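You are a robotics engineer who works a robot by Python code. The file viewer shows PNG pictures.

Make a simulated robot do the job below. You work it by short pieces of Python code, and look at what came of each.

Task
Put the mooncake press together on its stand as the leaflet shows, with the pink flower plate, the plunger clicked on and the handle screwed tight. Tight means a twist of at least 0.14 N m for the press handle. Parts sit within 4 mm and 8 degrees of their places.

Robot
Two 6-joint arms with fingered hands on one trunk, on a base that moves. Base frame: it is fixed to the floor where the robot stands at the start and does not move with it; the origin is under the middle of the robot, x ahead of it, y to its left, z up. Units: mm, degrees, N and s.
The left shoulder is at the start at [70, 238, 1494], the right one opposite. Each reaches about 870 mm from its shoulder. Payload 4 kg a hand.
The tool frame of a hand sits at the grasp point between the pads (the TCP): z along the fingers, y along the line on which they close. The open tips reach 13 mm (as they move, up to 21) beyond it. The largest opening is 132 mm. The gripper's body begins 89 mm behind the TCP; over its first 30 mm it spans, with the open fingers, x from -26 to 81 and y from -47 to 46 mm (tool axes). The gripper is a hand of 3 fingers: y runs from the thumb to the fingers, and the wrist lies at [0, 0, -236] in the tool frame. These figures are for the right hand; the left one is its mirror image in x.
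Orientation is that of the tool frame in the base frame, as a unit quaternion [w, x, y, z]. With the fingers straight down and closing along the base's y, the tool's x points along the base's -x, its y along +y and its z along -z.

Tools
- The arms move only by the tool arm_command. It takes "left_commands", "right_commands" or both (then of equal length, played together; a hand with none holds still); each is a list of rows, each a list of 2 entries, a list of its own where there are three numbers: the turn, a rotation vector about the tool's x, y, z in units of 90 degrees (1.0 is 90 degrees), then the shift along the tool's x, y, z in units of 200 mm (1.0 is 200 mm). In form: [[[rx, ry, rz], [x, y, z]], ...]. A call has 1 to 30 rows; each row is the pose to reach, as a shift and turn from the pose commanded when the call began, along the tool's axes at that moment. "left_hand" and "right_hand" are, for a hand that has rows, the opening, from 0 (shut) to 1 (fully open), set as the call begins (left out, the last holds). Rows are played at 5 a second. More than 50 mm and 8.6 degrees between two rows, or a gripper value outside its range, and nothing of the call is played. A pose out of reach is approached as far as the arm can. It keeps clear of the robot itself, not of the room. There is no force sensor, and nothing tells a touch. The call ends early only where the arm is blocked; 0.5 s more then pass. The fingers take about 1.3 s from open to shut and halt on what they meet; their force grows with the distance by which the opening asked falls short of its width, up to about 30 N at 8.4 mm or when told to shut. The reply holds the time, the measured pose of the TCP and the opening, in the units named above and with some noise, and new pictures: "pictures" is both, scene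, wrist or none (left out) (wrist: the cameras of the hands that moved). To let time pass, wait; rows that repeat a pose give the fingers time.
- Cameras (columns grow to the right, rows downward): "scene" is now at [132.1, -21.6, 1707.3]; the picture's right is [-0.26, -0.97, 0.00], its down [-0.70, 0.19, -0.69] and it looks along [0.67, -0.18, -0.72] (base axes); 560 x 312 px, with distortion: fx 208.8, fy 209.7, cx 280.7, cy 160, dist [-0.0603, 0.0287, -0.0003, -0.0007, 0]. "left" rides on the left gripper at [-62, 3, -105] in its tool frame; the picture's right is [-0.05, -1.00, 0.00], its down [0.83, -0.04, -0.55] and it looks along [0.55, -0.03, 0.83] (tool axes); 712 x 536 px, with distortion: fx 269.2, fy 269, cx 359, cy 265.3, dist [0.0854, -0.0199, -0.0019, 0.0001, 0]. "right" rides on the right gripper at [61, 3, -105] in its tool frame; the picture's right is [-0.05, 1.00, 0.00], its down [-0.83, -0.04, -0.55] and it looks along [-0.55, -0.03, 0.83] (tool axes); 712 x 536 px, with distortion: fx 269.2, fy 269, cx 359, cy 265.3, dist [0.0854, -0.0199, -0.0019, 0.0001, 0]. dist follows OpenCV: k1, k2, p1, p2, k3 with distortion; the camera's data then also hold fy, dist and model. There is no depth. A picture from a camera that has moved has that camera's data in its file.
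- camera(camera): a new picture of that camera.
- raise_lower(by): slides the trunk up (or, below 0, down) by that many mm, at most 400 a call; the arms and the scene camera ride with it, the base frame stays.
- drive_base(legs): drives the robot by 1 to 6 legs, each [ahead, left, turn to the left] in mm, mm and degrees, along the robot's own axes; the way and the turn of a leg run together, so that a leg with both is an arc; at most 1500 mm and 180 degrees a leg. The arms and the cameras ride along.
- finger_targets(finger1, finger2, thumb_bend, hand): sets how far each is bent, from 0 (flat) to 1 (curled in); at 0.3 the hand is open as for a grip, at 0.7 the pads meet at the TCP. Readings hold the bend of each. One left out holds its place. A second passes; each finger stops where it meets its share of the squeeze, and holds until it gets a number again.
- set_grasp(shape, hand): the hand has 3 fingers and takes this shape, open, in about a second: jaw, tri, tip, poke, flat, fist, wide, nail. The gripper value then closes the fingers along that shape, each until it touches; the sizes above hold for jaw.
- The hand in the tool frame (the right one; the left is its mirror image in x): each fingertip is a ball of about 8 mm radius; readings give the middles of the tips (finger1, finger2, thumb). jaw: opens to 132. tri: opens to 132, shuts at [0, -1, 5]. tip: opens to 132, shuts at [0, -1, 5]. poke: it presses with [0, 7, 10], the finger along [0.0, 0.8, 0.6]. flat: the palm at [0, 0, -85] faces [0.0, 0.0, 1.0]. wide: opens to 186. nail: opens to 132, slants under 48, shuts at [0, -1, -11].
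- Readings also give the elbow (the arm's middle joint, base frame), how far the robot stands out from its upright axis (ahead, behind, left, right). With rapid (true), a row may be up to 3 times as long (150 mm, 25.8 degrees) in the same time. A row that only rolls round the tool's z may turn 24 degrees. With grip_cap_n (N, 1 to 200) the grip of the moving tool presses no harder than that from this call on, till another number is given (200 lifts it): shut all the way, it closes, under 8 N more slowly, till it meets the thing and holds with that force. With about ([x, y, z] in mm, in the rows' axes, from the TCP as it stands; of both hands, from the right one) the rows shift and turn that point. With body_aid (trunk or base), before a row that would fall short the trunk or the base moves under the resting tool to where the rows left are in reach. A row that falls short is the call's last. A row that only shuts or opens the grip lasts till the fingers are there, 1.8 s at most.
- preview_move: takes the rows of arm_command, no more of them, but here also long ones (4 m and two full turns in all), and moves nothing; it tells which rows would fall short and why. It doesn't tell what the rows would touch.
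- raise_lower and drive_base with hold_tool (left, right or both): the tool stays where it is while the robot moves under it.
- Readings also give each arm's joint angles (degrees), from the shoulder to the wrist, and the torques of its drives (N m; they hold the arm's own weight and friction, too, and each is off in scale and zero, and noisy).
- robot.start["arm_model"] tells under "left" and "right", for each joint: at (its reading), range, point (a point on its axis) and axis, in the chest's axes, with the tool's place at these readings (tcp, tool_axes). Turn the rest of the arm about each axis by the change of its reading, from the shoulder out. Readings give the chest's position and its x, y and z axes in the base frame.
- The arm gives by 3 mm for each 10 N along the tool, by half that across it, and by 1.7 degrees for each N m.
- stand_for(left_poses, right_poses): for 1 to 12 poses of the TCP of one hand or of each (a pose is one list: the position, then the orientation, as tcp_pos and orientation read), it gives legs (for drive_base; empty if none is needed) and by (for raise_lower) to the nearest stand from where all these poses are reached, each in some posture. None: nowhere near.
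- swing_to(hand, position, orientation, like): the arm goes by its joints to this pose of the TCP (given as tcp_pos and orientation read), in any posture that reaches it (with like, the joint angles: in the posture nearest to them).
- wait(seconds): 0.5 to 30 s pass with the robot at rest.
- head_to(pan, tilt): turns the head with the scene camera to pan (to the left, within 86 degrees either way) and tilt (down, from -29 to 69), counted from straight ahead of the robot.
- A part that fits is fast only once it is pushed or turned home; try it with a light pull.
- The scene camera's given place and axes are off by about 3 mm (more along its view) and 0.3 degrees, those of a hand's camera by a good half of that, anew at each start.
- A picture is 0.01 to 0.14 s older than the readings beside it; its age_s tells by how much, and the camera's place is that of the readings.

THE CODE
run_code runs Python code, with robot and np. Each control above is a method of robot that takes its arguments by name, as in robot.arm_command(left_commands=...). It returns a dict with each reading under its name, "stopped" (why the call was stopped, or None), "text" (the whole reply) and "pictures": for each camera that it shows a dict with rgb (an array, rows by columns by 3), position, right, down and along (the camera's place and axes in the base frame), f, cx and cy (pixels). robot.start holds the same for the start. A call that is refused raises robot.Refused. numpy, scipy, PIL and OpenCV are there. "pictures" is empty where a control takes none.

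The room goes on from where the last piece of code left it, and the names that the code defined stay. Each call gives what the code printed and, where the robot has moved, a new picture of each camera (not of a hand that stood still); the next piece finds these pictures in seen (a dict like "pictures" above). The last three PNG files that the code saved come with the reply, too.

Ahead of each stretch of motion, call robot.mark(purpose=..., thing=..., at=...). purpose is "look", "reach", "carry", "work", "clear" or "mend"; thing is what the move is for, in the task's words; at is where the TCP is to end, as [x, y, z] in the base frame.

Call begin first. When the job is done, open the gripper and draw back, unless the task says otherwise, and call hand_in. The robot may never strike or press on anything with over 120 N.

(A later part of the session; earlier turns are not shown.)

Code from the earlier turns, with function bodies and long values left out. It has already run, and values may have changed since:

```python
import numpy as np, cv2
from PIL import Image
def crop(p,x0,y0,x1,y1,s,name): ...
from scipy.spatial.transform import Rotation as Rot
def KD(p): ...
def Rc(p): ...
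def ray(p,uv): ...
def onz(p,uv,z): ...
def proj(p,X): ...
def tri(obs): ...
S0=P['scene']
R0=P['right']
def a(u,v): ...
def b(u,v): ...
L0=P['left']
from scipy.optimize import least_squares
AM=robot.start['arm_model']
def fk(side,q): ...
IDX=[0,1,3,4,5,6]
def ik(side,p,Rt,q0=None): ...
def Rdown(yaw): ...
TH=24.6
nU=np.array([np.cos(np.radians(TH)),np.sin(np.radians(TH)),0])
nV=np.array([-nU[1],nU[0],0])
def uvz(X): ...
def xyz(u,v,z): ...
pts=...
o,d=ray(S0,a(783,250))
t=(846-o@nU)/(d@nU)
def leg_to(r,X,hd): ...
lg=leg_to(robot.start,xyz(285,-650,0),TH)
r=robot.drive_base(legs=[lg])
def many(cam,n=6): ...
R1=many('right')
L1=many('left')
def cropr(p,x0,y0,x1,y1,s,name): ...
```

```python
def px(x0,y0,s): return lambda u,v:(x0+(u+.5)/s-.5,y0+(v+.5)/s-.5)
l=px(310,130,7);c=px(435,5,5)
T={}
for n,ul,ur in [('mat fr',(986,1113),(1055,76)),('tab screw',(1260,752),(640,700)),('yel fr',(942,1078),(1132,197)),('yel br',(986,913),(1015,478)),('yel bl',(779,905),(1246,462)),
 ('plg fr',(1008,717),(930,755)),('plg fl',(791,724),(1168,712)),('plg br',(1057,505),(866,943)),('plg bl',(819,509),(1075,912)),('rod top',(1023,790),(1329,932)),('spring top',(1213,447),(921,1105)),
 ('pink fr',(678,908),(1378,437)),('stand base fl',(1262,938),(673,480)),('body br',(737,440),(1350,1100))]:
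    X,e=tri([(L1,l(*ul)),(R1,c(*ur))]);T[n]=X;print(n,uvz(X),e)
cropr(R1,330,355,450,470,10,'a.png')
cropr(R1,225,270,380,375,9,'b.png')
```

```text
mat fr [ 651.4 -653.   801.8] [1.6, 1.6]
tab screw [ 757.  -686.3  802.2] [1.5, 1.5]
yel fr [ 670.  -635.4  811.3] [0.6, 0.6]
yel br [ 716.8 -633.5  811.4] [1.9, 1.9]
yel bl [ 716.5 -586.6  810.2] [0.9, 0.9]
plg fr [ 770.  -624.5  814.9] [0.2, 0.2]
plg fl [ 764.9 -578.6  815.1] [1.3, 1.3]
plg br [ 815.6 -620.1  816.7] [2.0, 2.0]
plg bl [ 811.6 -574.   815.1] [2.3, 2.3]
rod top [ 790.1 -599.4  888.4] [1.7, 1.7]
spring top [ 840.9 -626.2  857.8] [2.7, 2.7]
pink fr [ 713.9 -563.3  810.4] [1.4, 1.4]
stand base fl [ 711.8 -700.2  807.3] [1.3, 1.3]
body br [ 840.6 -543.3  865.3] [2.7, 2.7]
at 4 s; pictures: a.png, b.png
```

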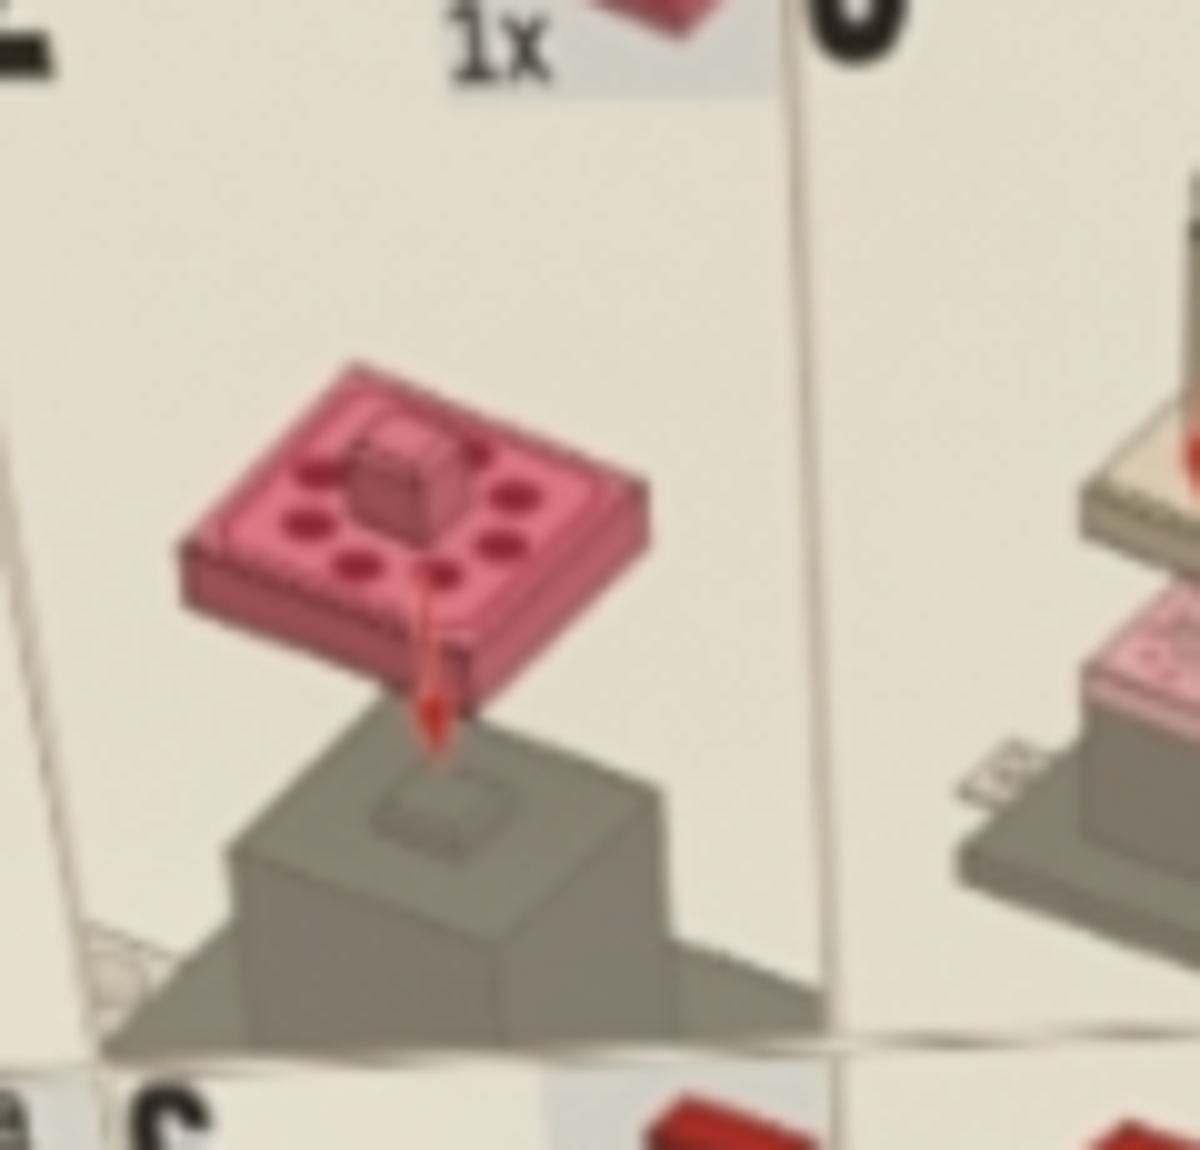

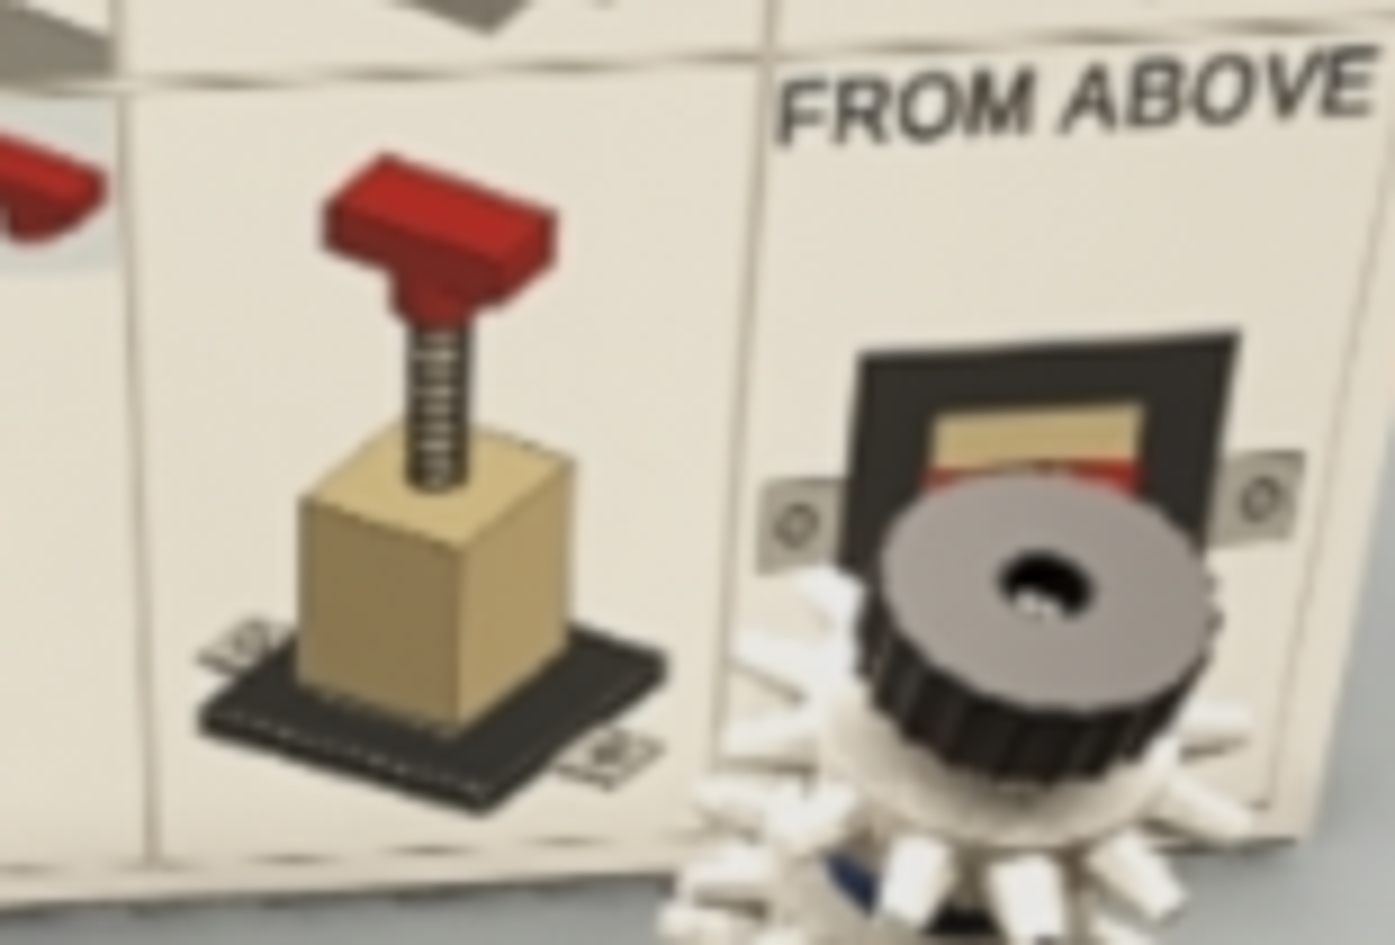

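```python
def sq(p,pts,z,f):
    X=np.array([uvz(onz(p,f(*q),z)) for q in pts])[:,:2]
    e=np.roll(X,-1,0)-X;ang=np.degrees(np.arctan2(e[:,1],e[:,0]));ang=(ang+45)%90-45
    print('centre',X.mean(0),'sides',np.linalg.norm(e,axis=1),'ang',ang,round(ang.mean(),1));return X
print('pink');sq(L1,[(414,810),(614,748),(678,908),(493,974)],811,l)
print('green');sq(L1,[(134,876),(337,888),(329,1052),(137,1043)],811,l)
print('yellow');sq(L1,[(779,905),(986,913),(942,1078),(746,1066)],811,l)
print('plunger');sq(L1,[(819,509),(1057,505),(1008,717),(791,724)],815,l)
print('body');sq(L1,[(421,500),(737,440),(752,727),(463,775)],865,l)
print('handle');sq(L1,[(168,328),(317,336),(299,618),(162,611)],826,l)
print('stand base');sq(R1,[(197,518),(673,480),(515,902),(128,917)],807.5,c)
for z in (840,843,846):
    print('post',z);sq(R1,[(386,651),(610,633),(531,862),(324,871)],z,c)
print('stud');sq(R1,[(446,729),(513,725),(491,795),(427,798)],847,c)
print('post foot',uvz(onz(R1,c(304,625),807.5)),uvz(onz(R1,c(257,826),807.5)),uvz(onz(R1,c(512,607),807.5)))
print('spring base',uvz(onz(L1,l(1112,356),803)))
pts={'pink':(727,-535,808),'plunger':(790,-599,870),'body':(812,-522,845),'spring':(843,-626,840),'handle':(828,-462,815),'stand lo':(760,-745,848),'stand hi':(760,-745,1010)}
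for bu,bv,cz in [(295,-880,1440),(295,-880,1420),(280,-880,1420)]:
    print(bu,bv,cz)
    for n,(u,v,z) in pts.items():
        q,e=ik('left',np.array([u-bu-5,v-bv,z-cz]),Rdown(0));print('  ',n,q,round(e,1))
```

```text
pink
centre [ 726.1 -532.4] sides [46.2 45.5 45.9 48.9] ang [23.2 27.1 27.4 27.3] 26.3
green
centre [ 692.7 -461.4] sides [46.7 47.4 46.8 47.8] ang [-0.4  1.1  0.2  0.9] 0.4
yellow
centre [ 694.4 -611.1] sides [47.6 48.1 48.2 46.8] ang [ 0.8  1.7 -0.7  1.1] 0.7
plunger
centre [ 791.7 -600.1] sides [46.7 46.6 45.6 47.7] ang [3.8 3.5 5.2 4.8] 4.3
body
centre [ 809.7 -524.7] sides [54.1 54.7 54.1 54.5] ang [14.4 13.4 14.1 13.3] 13.8
handle
centre [ 816.9 -458.9] sides [27.4 55.7 27.6 55.6] ang [ 0.7 -0.7  0.5 -0.9] -0.1
stand base
centre [ 755.3 -749.4] sides [99.7 90.3 96.9 88.4] ang [-0.1 -0.9 -1.3  1. ] -0.3
post 840
centre [ 757.1 -743.9] sides [44.5 46.6 45.6 45.5] ang [ 0.2  0.8 -1.2 -0.6] -0.2
post 843
centre [ 756.4 -745.6] sides [44.1 46.1 45.2 45. ] ang [ 0.2  0.8 -1.2 -0.6] -0.2
post 846
centre [ 755.6 -747.3] sides [43.7 45.7 44.8 44.6] ang [ 0.2  0.8 -1.2 -0.6] -0.2
stud
centre [ 756.  -745.9] sides [13.5 14.1 13.4 14. ] ang [-0.7  1.1 -1.3  1.8] 0.2
post foot [ 733.2 -770.2  807.5] [ 777.7 -770.   807.5] [ 732.8 -724.8  807.5]
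spring base [ 842.6 -628.6  803. ]
295 -880 1440
   pink [  5.1  14.    0.   73.1  14.2 -78.9  85.9] 0.0
   plunger [ 14.4   5.7   0.   74.8   5.5 -89.4  88.5] 0.0
   body [ 21.5  13.5   0.   58.1  12.7 -80.6  82.8] 0.0
   spring [ 27.3   1.7   0.   50.8   1.5 -78.2  88.9] 0.0
   handle [ 34.4  17.2   0.   29.6  15.4 -66.2  73.7] 0.0
   stand lo [  9.7 -13.8   0.   75.  -13.7 -85.3  93.6] 0.0
   stand hi [  11.8  -20.8    0.   100.9  -22.1 -112.1   85.8] 0.0
295 -880 1420
   pink [  4.1  14.9   0.   77.9  14.9 -82.6  86.9] 0.0
   plunger [ 14.1   6.    0.   78.8   5.8 -93.1  88.8] 0.0
   body [ 20.4  14.2   0.   63.3  13.3 -84.6  83.6] 0.0
   spring [ 26.    1.7   0.   56.6   1.6 -82.7  89. ] 0.0
   handle [ 30.4  18.    0.   40.1  16.2 -72.6  75.6] 0.0
   stand lo [  9.2 -14.6   0.   79.2 -14.5 -88.9  92.7] 0.0
   stand hi [  12.9  -21.8    0.   103.   -23.6 -115.    84.7] 0.4
280 -880 1420
   pink [  7.   14.3   0.   74.5  14.3 -82.2  86.2] 0.0
   plunger [ 17.    5.7   0.   74.8   5.4 -92.1  88.5] 0.0
   body [ 23.9  13.5   0.   58.3  12.4 -83.1  82.9] 0.0
   spring [ 29.8   1.7   0.   50.6   1.4 -80.5  88.9] 0.0
   handle [ 36.3  17.2   0.   30.5  14.8 -68.9  74.2] 0.0
   stand lo [ 12.1 -13.9   0.   75.5 -13.7 -88.3  93.5] 0.0
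   stand hi [  15.7  -20.3    0.    99.6  -21.6 -114.8   86.4] 0.0
at 4 s; pictures: none, as the robot has not moved
```

```python
lg=leg_to(r,xyz(290,-880,0),TH);print(lg)
robot.mark(purpose='reach',thing='pink flower plate',at=[float(v) for v in xyz(884,-712,1015)])
r=robot.drive_base(legs=[lg]);print(r['stopped'])
L2=many('left');R2=many('right')
r=robot.raise_lower(by=-58);print(r['text'])
L3=many('left')
```

```text
[-4.613073308320202, -225.70528202078475, -0.7999999999999972]
None
time: 7.7
left_tcp_pos: [1099.1, -276.4, 1016.9]
left_orientation: [-0.001, -0.212, 0.977, -0.001]
left_finger_gap: 132.2
left_shape: jaw
left_bend: [0.3, 0.3, 0.3]
left_fingertips: [[-11.7, 74.2, 5.2], [12.4, 74.3, 4.9], [0.1, -75.1, 3.7]]
left_joint angles: [36.1, -8.6, 0.0, 69.2, -7.2, -105.4, 93.2]
left_joint torques: [11.93, -1.59, -0.7, 7.95, 0.01, -0.07, 0.05]
left_elbow: [806.4, -389.1, 1198.5]
right_tcp_pos: [1150.1, -748.4, 1000.8]
right_orientation: [0.001, -0.212, 0.977, 0.001]
right_finger_gap: 131.6
right_shape: jaw
right_bend: [0.3, 0.3, 0.3]
right_fingertips: [[11.8, 73.6, 4.7], [-12.1, 74.1, 4.9], [-0.5, -74.5, 4.0]]
right_joint angles: [7.8, 10.2, 0.0, 107.9, 11.3, -115.2, -86.5]
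right_joint torques: [8.75, 1.62, -0.04, 5.38, -0.05, 0.06, 0.06]
right_elbow: [877.9, -886.4, 1128.8]
trunk travel left (down, up): [-882.0, 58.0]
robot x, y, heading: [627.2, -676.8, 24.5]
stands out: [682.0, 269.0, 299.0, 368.0]
chest position: [631.9, -673.2, 1437.0]
chest axes: [[0.9097, 0.4152, -0.0026], [-0.4152, 0.9097, 0.0006], [0.0027, 0.0006, 1.0]]
head pan, tilt: [-15.1, 46.2]
at 8 s; pictures: scene, right, left
```

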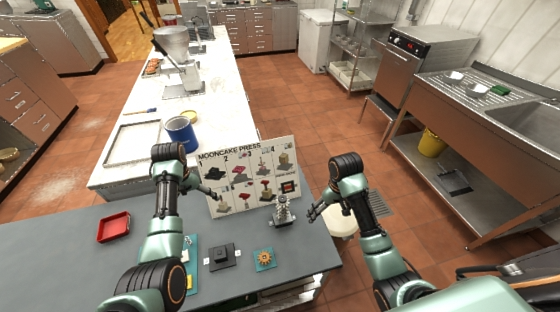

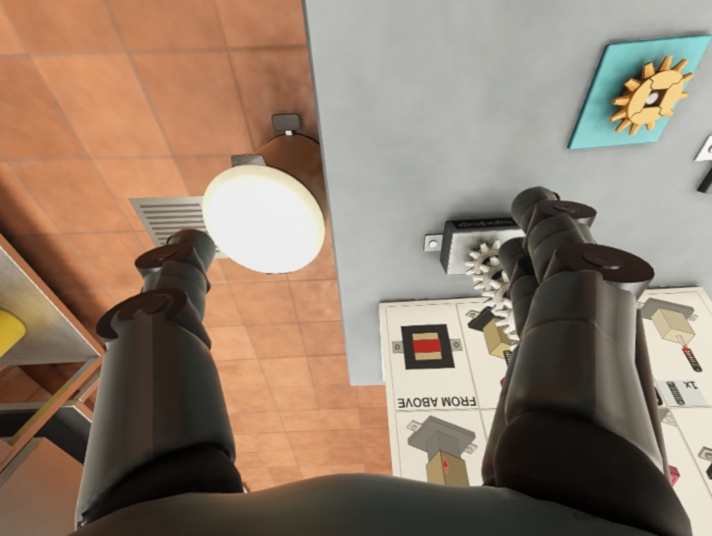

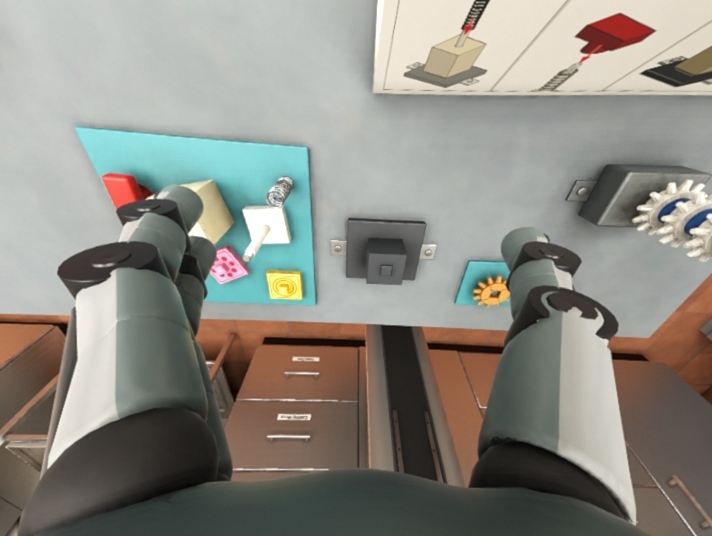

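```python
crop(L3,205,165,445,310,6,'a.png')
crop(L3,380,0,712,100,4,'b.png')
R3=many('right');cropr(R3,380,300,530,480,6,'c.png')
```

```text
at 8 s; pictures: a.png, b.png, c.png
```

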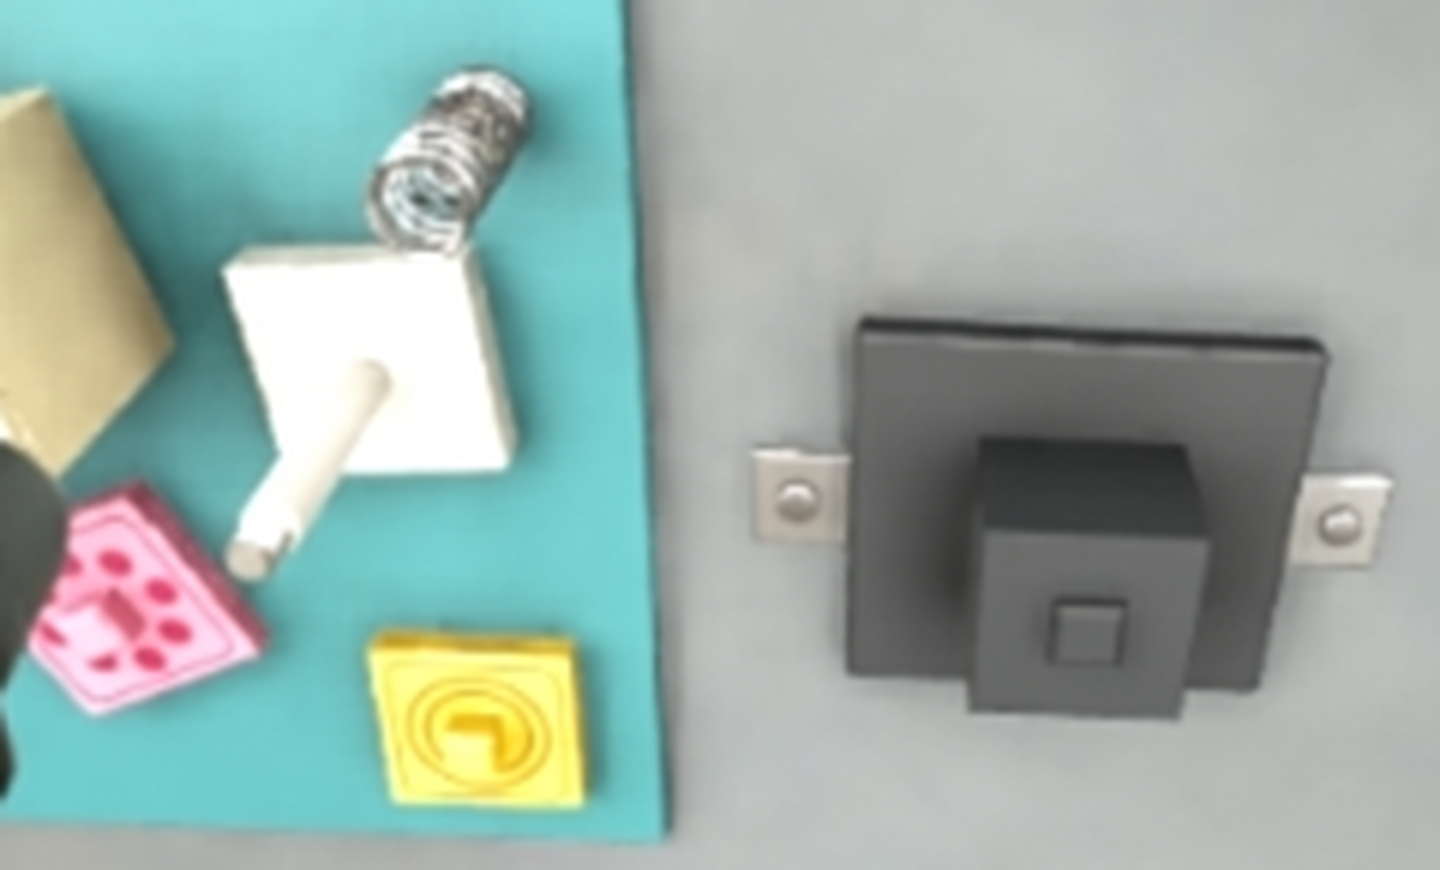

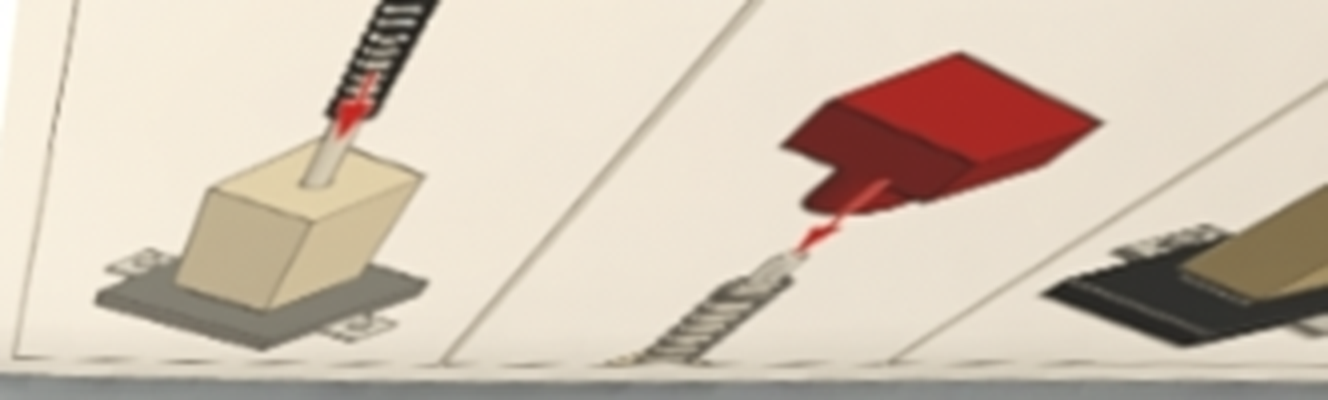

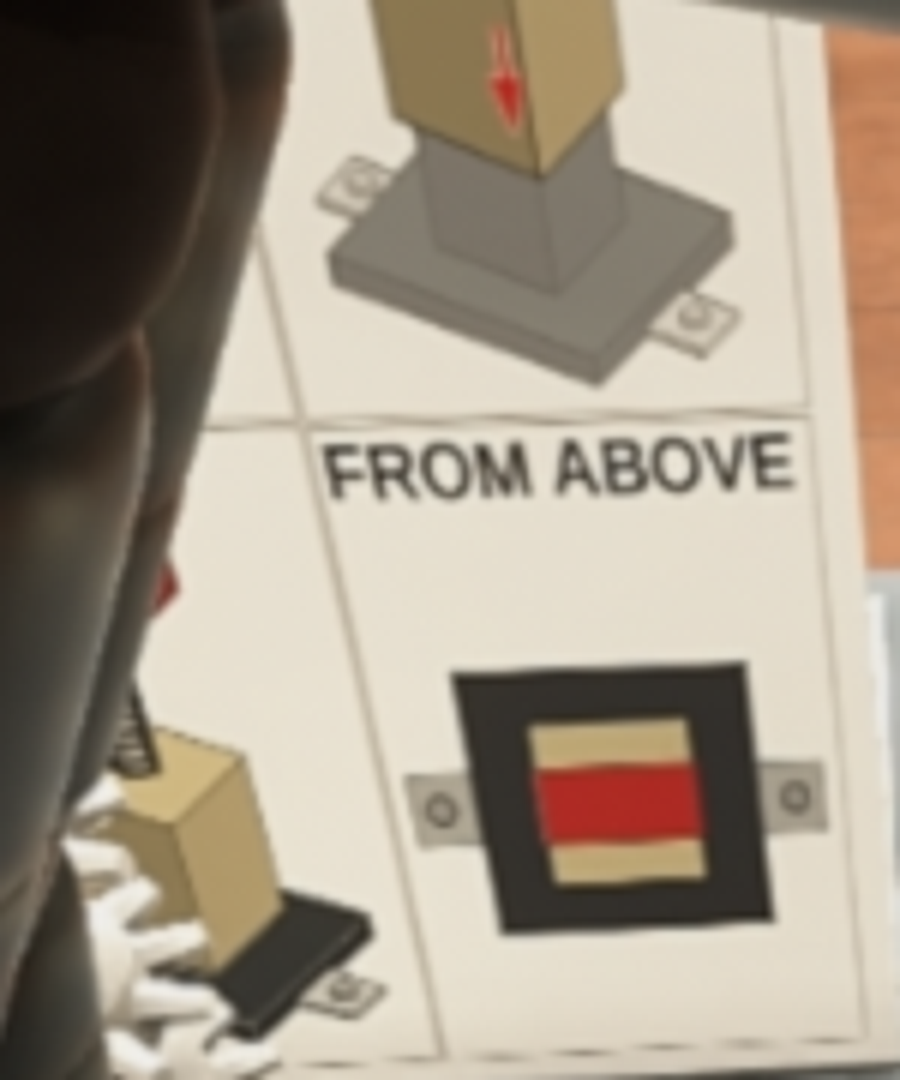

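```python
m=px(205,165,6)
for n,u3,ur in [('post fl',(968,711),(610,633)),('post fr',(1181,718),(386,651)),('post br',(1207,540),(324,871)),('post bl',(981,528),(531,862)),('stud',(1085,635),(469,762)),('base fl',(846,668),(673,480)),('base fr',(1259,688),(197,518)),('screw l',(797,501),(640,700)),('screw r',(1340,524),(101,734))]:
    X,e=tri([(L3,m(*u3)),(R1,c(*ur))]);print(n,uvz(X),e)
for n,u3,ul in [('rod top',(247,560),(1023,790)),('spring top',(420,203),(1213,447)),('plg bl',(221,270),(819,509)),('plg fr',(507,469),(1008,717)),('yel fr',(583,807),(942,1078)),('yel fl',(395,801),(746,1066)),('pink fr',(256,654),(678,908)),('pink fl',(96,715),(493,974)),('mat fr',(665,840),(986,1113)),('screw',(797,501),(1260,752))]:
    X,e=tri([(L3,m(*u3)),(L1,l(*ul))]);print(n,uvz(X),e)
def qR(q): return Rot.from_quat([q[1],q[2],q[3],q[0]]).as_matrix()
Rtab=Rot.from_euler('z',TH,degrees=True).as_matrix()
CAMO=np.array([-62,3,-105.])
def readings(n=8):
    rs=[robot.camera(camera='left') for i in range(n)]
    return rs
rr=robot.camera(camera='left');print(rr.keys());print(rr['text'])
```

```text
post fl [ 733.1 -725.2  845.5] [0.0, 0.0]
post fr [ 733.5 -770.4  846.6] [1.0, 1.0]
post br [ 778.2 -769.9  845.5] [0.6, 0.6]
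post bl [ 779.  -724.7  845.3] [0.2, 0.2]
stud [ 755.9 -747.4  848.6] [0.7, 0.7]
base fl [ 711.5 -697.   802.7] [0.5, 0.5]
base fr [ 711.2 -798.5  803.8] [0.6, 0.6]
screw l [ 756.6 -684.6  800. ] [0.7, 0.7]
screw r [ 755.9 -810.5  799.3] [0.8, 0.8]
rod top [ 793.3 -599.   890.5] [0.4, 0.4]
spring top [ 844.9 -626.3  859.6] [1.0, 1.0]
plg bl [ 814.8 -574.   819.1] [0.3, 0.3]
plg fr [ 771.1 -623.9  816.3] [0.2, 0.2]
yel fr [ 674.6 -633.4  815.7] [0.6, 0.6]
yel fl [ 673.1 -586.7  813.4] [0.2, 0.2]
pink fr [ 719.1 -562.3  816.3] [0.1, 0.1]
pink fl [ 698.4 -522.1  815.6] [0.6, 0.6]
mat fr [ 656.2 -651.5  805.7] [0.0, 0.0]
screw [ 759.8 -685.4  804.8] [0.1, 0.1]
dict_keys(['stopped', 'text', 'taken', 'pictures'])
taken
at 8 s; pictures: none, as the robot has not moved
```

```python
from scipy.interpolate import PchipInterpolator
Rt0=qR(r['left_orientation']);RCT=Rt0.T@Rc(L3);CAMO=Rt0.T@(L3['position']-np.array(r['left_tcp_pos']));print(CAMO,RCT.round(3).tolist())
def tool_of(p):
    R=Rc(p)@RCT.T;return np.array(p['position'])-R@CAMO,R
def yaw_of(R):
    y=Rtab.T@R[:,1];return np.degrees(np.arctan2(-y[0],y[1]))
def tilt_of(R): return np.degrees((Rtab.T@R[:,2])[:2])
def Rw(yaw): return Rtab@Rdown(yaw)
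p0,Rr=tool_of(L3)
CMD={'p':p0,'R':Rr,'w':np.r_[uvz(p0),yaw_of(Rr)]};print(CMD['w'],tilt_of(Rr))
def rows_for(ws):
    out=[]
    for w in ws:
        out.append([(Rot.from_matrix(CMD['R'].T@Rw(w[3])).as_rotvec()/(np.pi/2)).tolist(),(CMD['R'].T@(xyz(*w[:3])-CMD['p'])/200).tolist()])
    return out
def path(wps,step=38,ang=7.5,ease=True):
    W=np.array([CMD['w']]+[list(w) for w in wps],float)
    d=np.maximum(np.maximum(np.linalg.norm(np.diff(W[:,:3],axis=0),axis=1)/step,np.abs(np.diff(W[:,3]))/ang),1e-3)
    s=np.r_[0,np.cumsum(d)];f=PchipInterpolator(s,W,axis=0)
    F=f(np.linspace(0,s[-1],600));dd=np.maximum(np.linalg.norm(np.diff(F[:,:3],axis=0),axis=1)/step,np.abs(np.diff(F[:,3]))/ang)
    c_=np.r_[0,np.cumsum(dd+1e-9)];L=c_[-1]
    if ease and L>2:
        n=int(np.ceil(L+1));wt=np.ones(n);wt[0]=wt[-1]=.5
    else:
        n=max(1,int(np.ceil(L-1e-6)));wt=np.ones(n)
    t=np.cumsum(wt)/wt.sum()*L
    return [np.array([np.interp(x,c_,F[:,k]) for k in range(4)]) for x in t]
def show(r):
    R=qR(r['left_orientation'])
    print('stop',r['stopped'],'| t',r['time'],'tcp',uvz(np.array(r['left_tcp_pos'])),'yaw',round(yaw_of(R),1),'tilt',tilt_of(R),'cmd',CMD['w'],'gap',r['left_finger_gap'])
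    print('  tips',r['left_fingertips'],'bend',r['left_bend'],'q',r['left_joint angles'],'tau',r['left_joint torques'])
def play(ws,gap=None,**kw):
    if gap is not None: kw['left_hand']=float(np.clip(gap/132,0,1))
    r=robot.arm_command(left_commands=rows_for(ws),**kw)
    w=np.array(ws[-1],float);CMD.update(p=xyz(*w[:3]),R=Rw(w[3]),w=w);show(r)
    if r['stopped']: print(r['text'])
    return r
def go(wps,gap=None,step=38,ang=7.5,**kw): return play(path(wps,step,ang),gap,**kw)
def mark(purpose,thing,w): robot.mark(purpose=purpose,thing=thing,at=[round(float(v),1) for v in xyz(*w[:3])])
def look(n=6):
    p=many('left',n);t,R=tool_of(p);p['t']=t;p['R']=R;print('look tcp',uvz(t),'yaw',round(yaw_of(R),2),'tilt',tilt_of(R).round(2).tolist());return p
mark('reach','pink flower plate',(727,-532,824))
r=go([(770,-580,965,19),(727,-532,880,26.3)],gap=58)
A1=look()
```

```text
[ -61.7    2.9 -106.1] [[-0.051, 0.831, 0.555], [-0.999, -0.043, -0.027], [0.002, -0.555, 0.832]]
[ 884.3 -708.8 1016.9   -0.1] [-0.1 -0.1]
stop None | t 10.5 tcp [ 725.6 -532.4  878.9] yaw 26.5 tilt [-0.1 -0. ] cmd [ 727.  -532.   880.    26.3] gap 57.0
  tips [[-12.0, 35.9, 5.2], [11.3, 35.7, 4.9], [-0.2, -37.9, 4.1]] bend [0.53, 0.53, 0.52] q [3.4, 17.3, 0.0, 88.6, 17.3, -91.9, 116.0] tau [6.05, 3.95, -0.83, 8.1, 0.05, -0.14, -0.01]
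look tcp [ 726.9 -531.4  879.7] yaw 26.49 tilt [-0.03, -0.11]
at 10 s; pictures: scene, left
```

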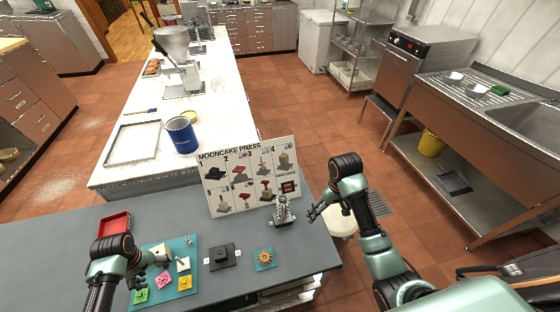

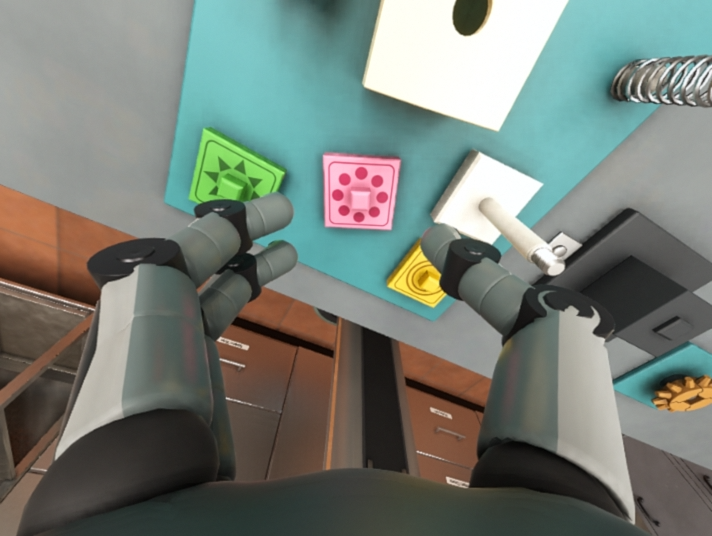

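```python
def ontool(p,uv,axis,val):
    o,d=ray(p,uv);o=p['R'].T@(o-p['t']);d=p['R'].T@d
    return o+d*(val-o[axis])/d[axis]
for n,uv,x in [('knuckle',(127,258),-27),('mid',(220,208),-23),('tip',(277,209),-12),('th knuckle',(575,303),-15),('th mid',(473,250),-11),('th tip',(440,243),0)]: print(n,ontool(A1,uv,0,x))
crop(A1,305,135,425,255,10,'a.png')
crop(A1,170,110,590,330,3,'b.png')
```

```text
knuckle [-27.   50.9 -55.2]
mid [-23.   49.  -16.3]
tip [-12.   38.3  12. ]
th knuckle [-15.  -56.6 -49.7]
th mid [-11.  -43.  -16.2]
th tip [  0.  -39.1   8.9]
at 10 s; pictures: a.png, b.png
```

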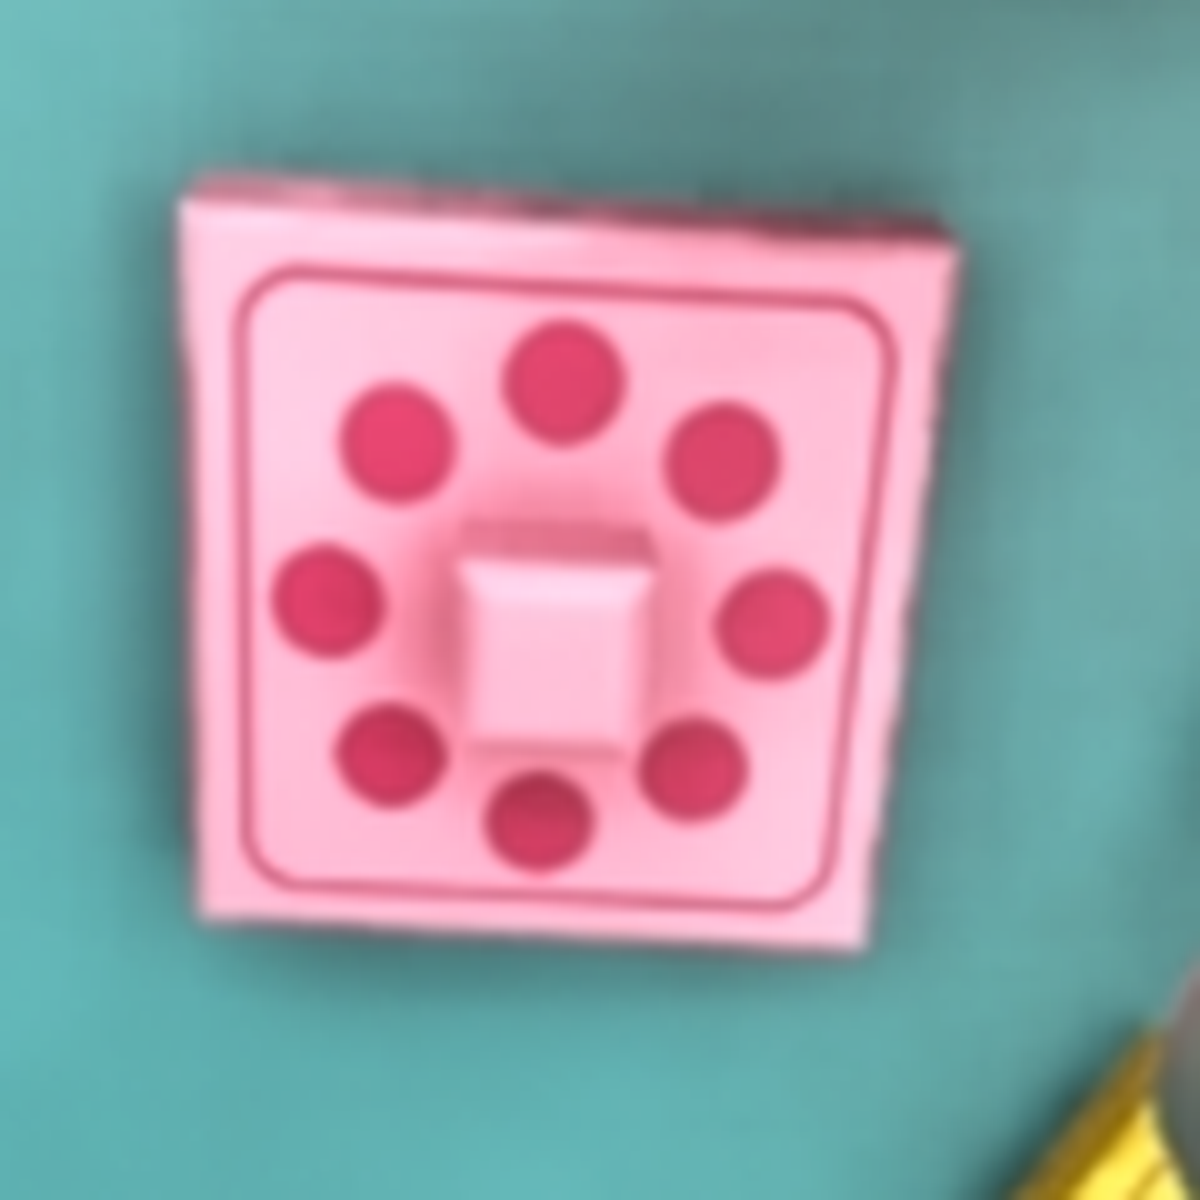

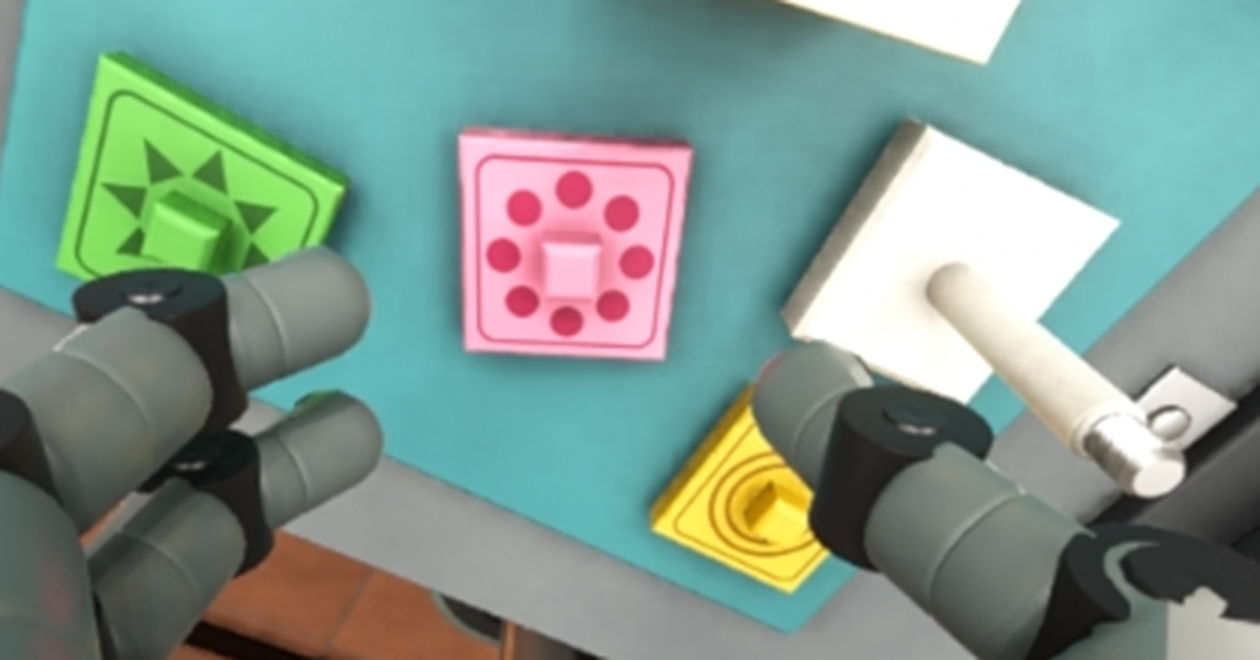

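```python
g=px(305,135,10);h=px(170,110,3)
pk=[(178,203),(961,248),(868,951),(200,918)]
for n,ua,ul in zip(['bl','br','fr','fl'],pk,[(414,810),(614,748),(678,908),(493,974)]):
    X,e=tri([(A1,g(*ua)),(L1,l(*ul))]);print('L1 pink',n,uvz(X),e)
for n,ua,u3 in [('pink fr',g(868,951),(256,654)),('pink fl',g(200,918),(96,715)),('rod top',h(1155,474),(247,560)),('plg bl',h(927,125),(221,270)),('plg br',h(1120,224),(461,262)),('yel fl',h(651,524),(395,801)),('yel fr',h(793,592),(583,807)),('mat fr',h(790,634),(665,840)),('screw',h(1170,419),(797,501))]:
    X,e=tri([(A1,ua),(L3,m(*u3))]);print('L3',n,uvz(X),e)
for z in (811,813,815): sq(A1,pk,z,g)
print('green corner',uvz(onz(A1,h(346,190),813)))
print(proj(A1,[A1['t']+A1['R']@np.array(x) for x in r['left_fingertips']]), h(325,305),h(340,437),h(810,397))
crop(A1,540,190,712,400,6,'a.png')
```

```text
L1 pink bl [ 738.5 -500.   812.2] [0.4, 0.4]
L1 pink br [ 760.1 -541.   818.6] [0.4, 0.4]
L1 pink fr [ 718.4 -562.3  815.2] [0.3, 0.3]
L1 pink fl [ 700.1 -520.7  819.4] [0.9, 0.9]
L3 pink fr [ 718.7 -561.9  815.5] [0.0, 0.0]
L3 pink fl [ 696.8 -520.5  812.8] [0.0, 0.0]
L3 rod top [ 775.6 -598.   886.2] [13.4, 13.4]
L3 plg bl [ 796.8 -574.3  808.3] [13.6, 13.6]
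L3 plg br [ 801.2 -622.3  809.3] [13.9, 13.9]
L3 yel fl [ 674.2 -586.6  813.2] [0.8, 0.8]
L3 yel fr [ 675.1 -633.2  815. ] [0.3, 0.3]
L3 mat fr [ 654.6 -651.3  804.2] [0.2, 0.2]
L3 screw [ 760.9 -685.1  804.9] [0.9, 0.9]
centre [ 727.6 -531.5] sides [47.7 47.2 47.7 47.2] ang [26.3 26.6 26.3 26.6] 26.5
centre [ 728.2 -531.2] sides [47.1 46.7 47.1 46.6] ang [26.3 26.6 26.3 26.6] 26.5
centre [ 728.8 -530.8] sides [46.6 46.1 46.6 46.1] ang [26.3 26.6 26.3 26.6] 26.5
green corner [ 717.6 -484.   813. ]
[[278.6 215.3]
 [284.6 260.4]
 [440.  247.5]] (278.0, 211.33333333333331) (283.0, 255.33333333333334) (439.6666666666667, 242.0)
at 10 s; pictures: a.png
```

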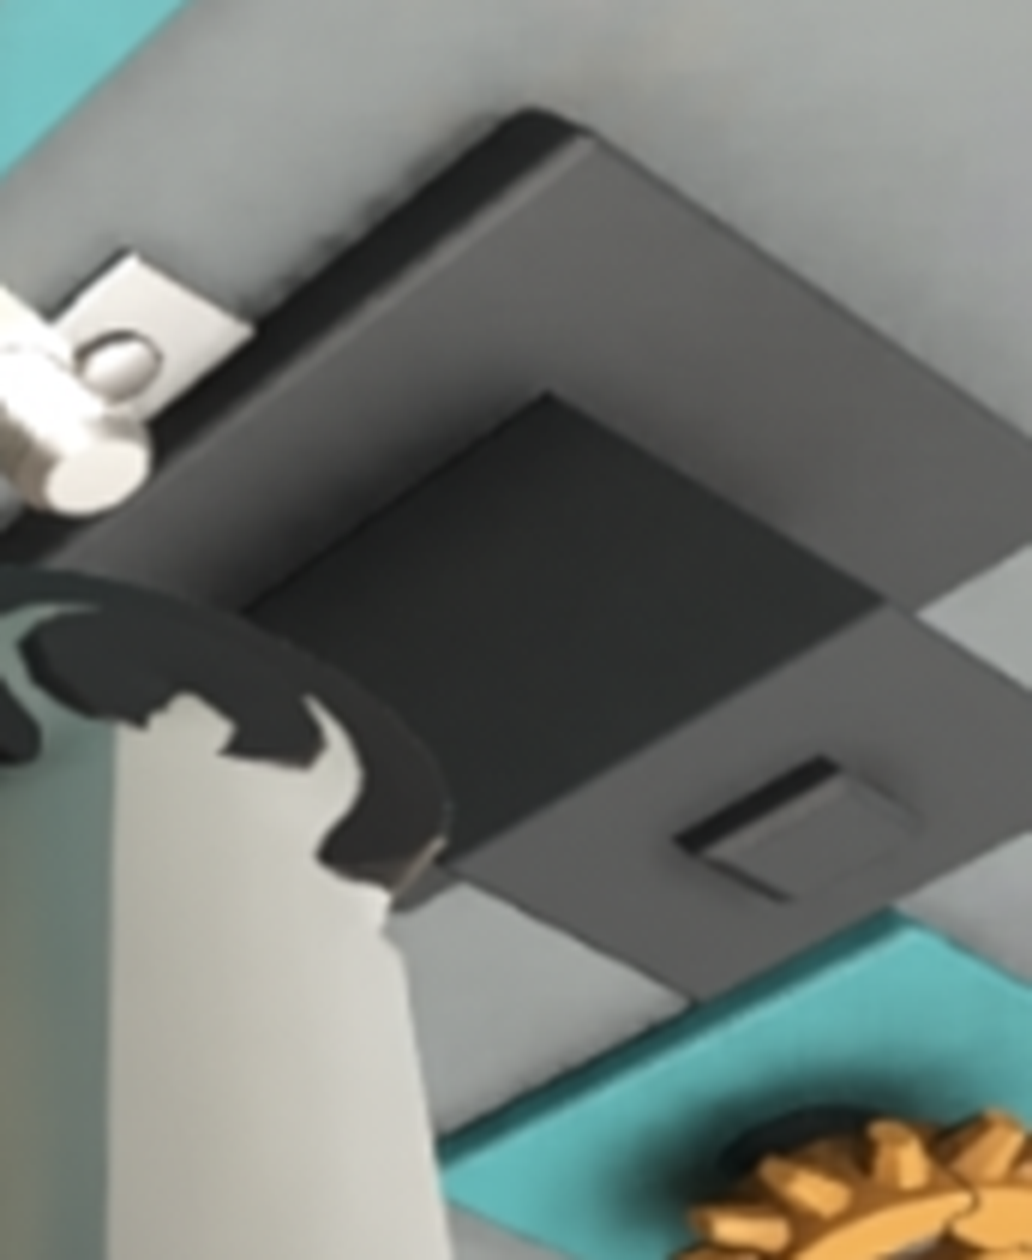

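```python
print('plunger now');
for uv in [(927,125),(1120,224),(795,333),(947,287)]: print(uvz(onz(A1,h(*uv),817)))
print('rod top',uvz(onz(A1,h(1155,474),890)))
print('plunger L3');sq(L3,[(221,270),(461,262),(507,469),(283,474)],817,m)
print('body',uvz(onz(A1,(363,87),867)),uvz(onz(A1,(499,131),867)),uvz(onz(A1,(471,14),867)))
print('body L1');print(sq(L1,[(421,500),(737,440),(752,727),(463,775)],867,l))
print('spring base',uvz(onz(A1,(630,80),805)))
S4=many('scene')
crop(S4,120,225,250,312,10,'a.png')
crop(A1,340,0,712,300,4,'b.png')
```

```text
plunger now
[ 784.8 -577.6  817. ]
[ 788.8 -624.8  817. ]
[ 739. -583.  817.]
[ 762.9 -604.5  817. ]
rod top [ 763.8 -603.8  890. ]
plunger L3
centre [ 792.8 -598.5] sides [47.  46.6 47.5 45.8] ang [5.6 5.3 4.6 4.7] 5.1
body [ 779.5 -503.4  867. ] [ 792.6 -556.5  867. ] [ 811.6 -524.1  867. ]
body L1
centre [ 810.6 -524.4] sides [53.7 54.4 53.8 54.1] ang [14.4 13.4 14.1 13.3] 13.8
[[ 830.3 -492.1]
 [ 843.6 -544.2]
 [ 790.7 -556.8]
 [ 777.6 -504.6]]
spring base [ 847.  -626.9  805. ]
at 10 s; pictures: a.png, b.png
```

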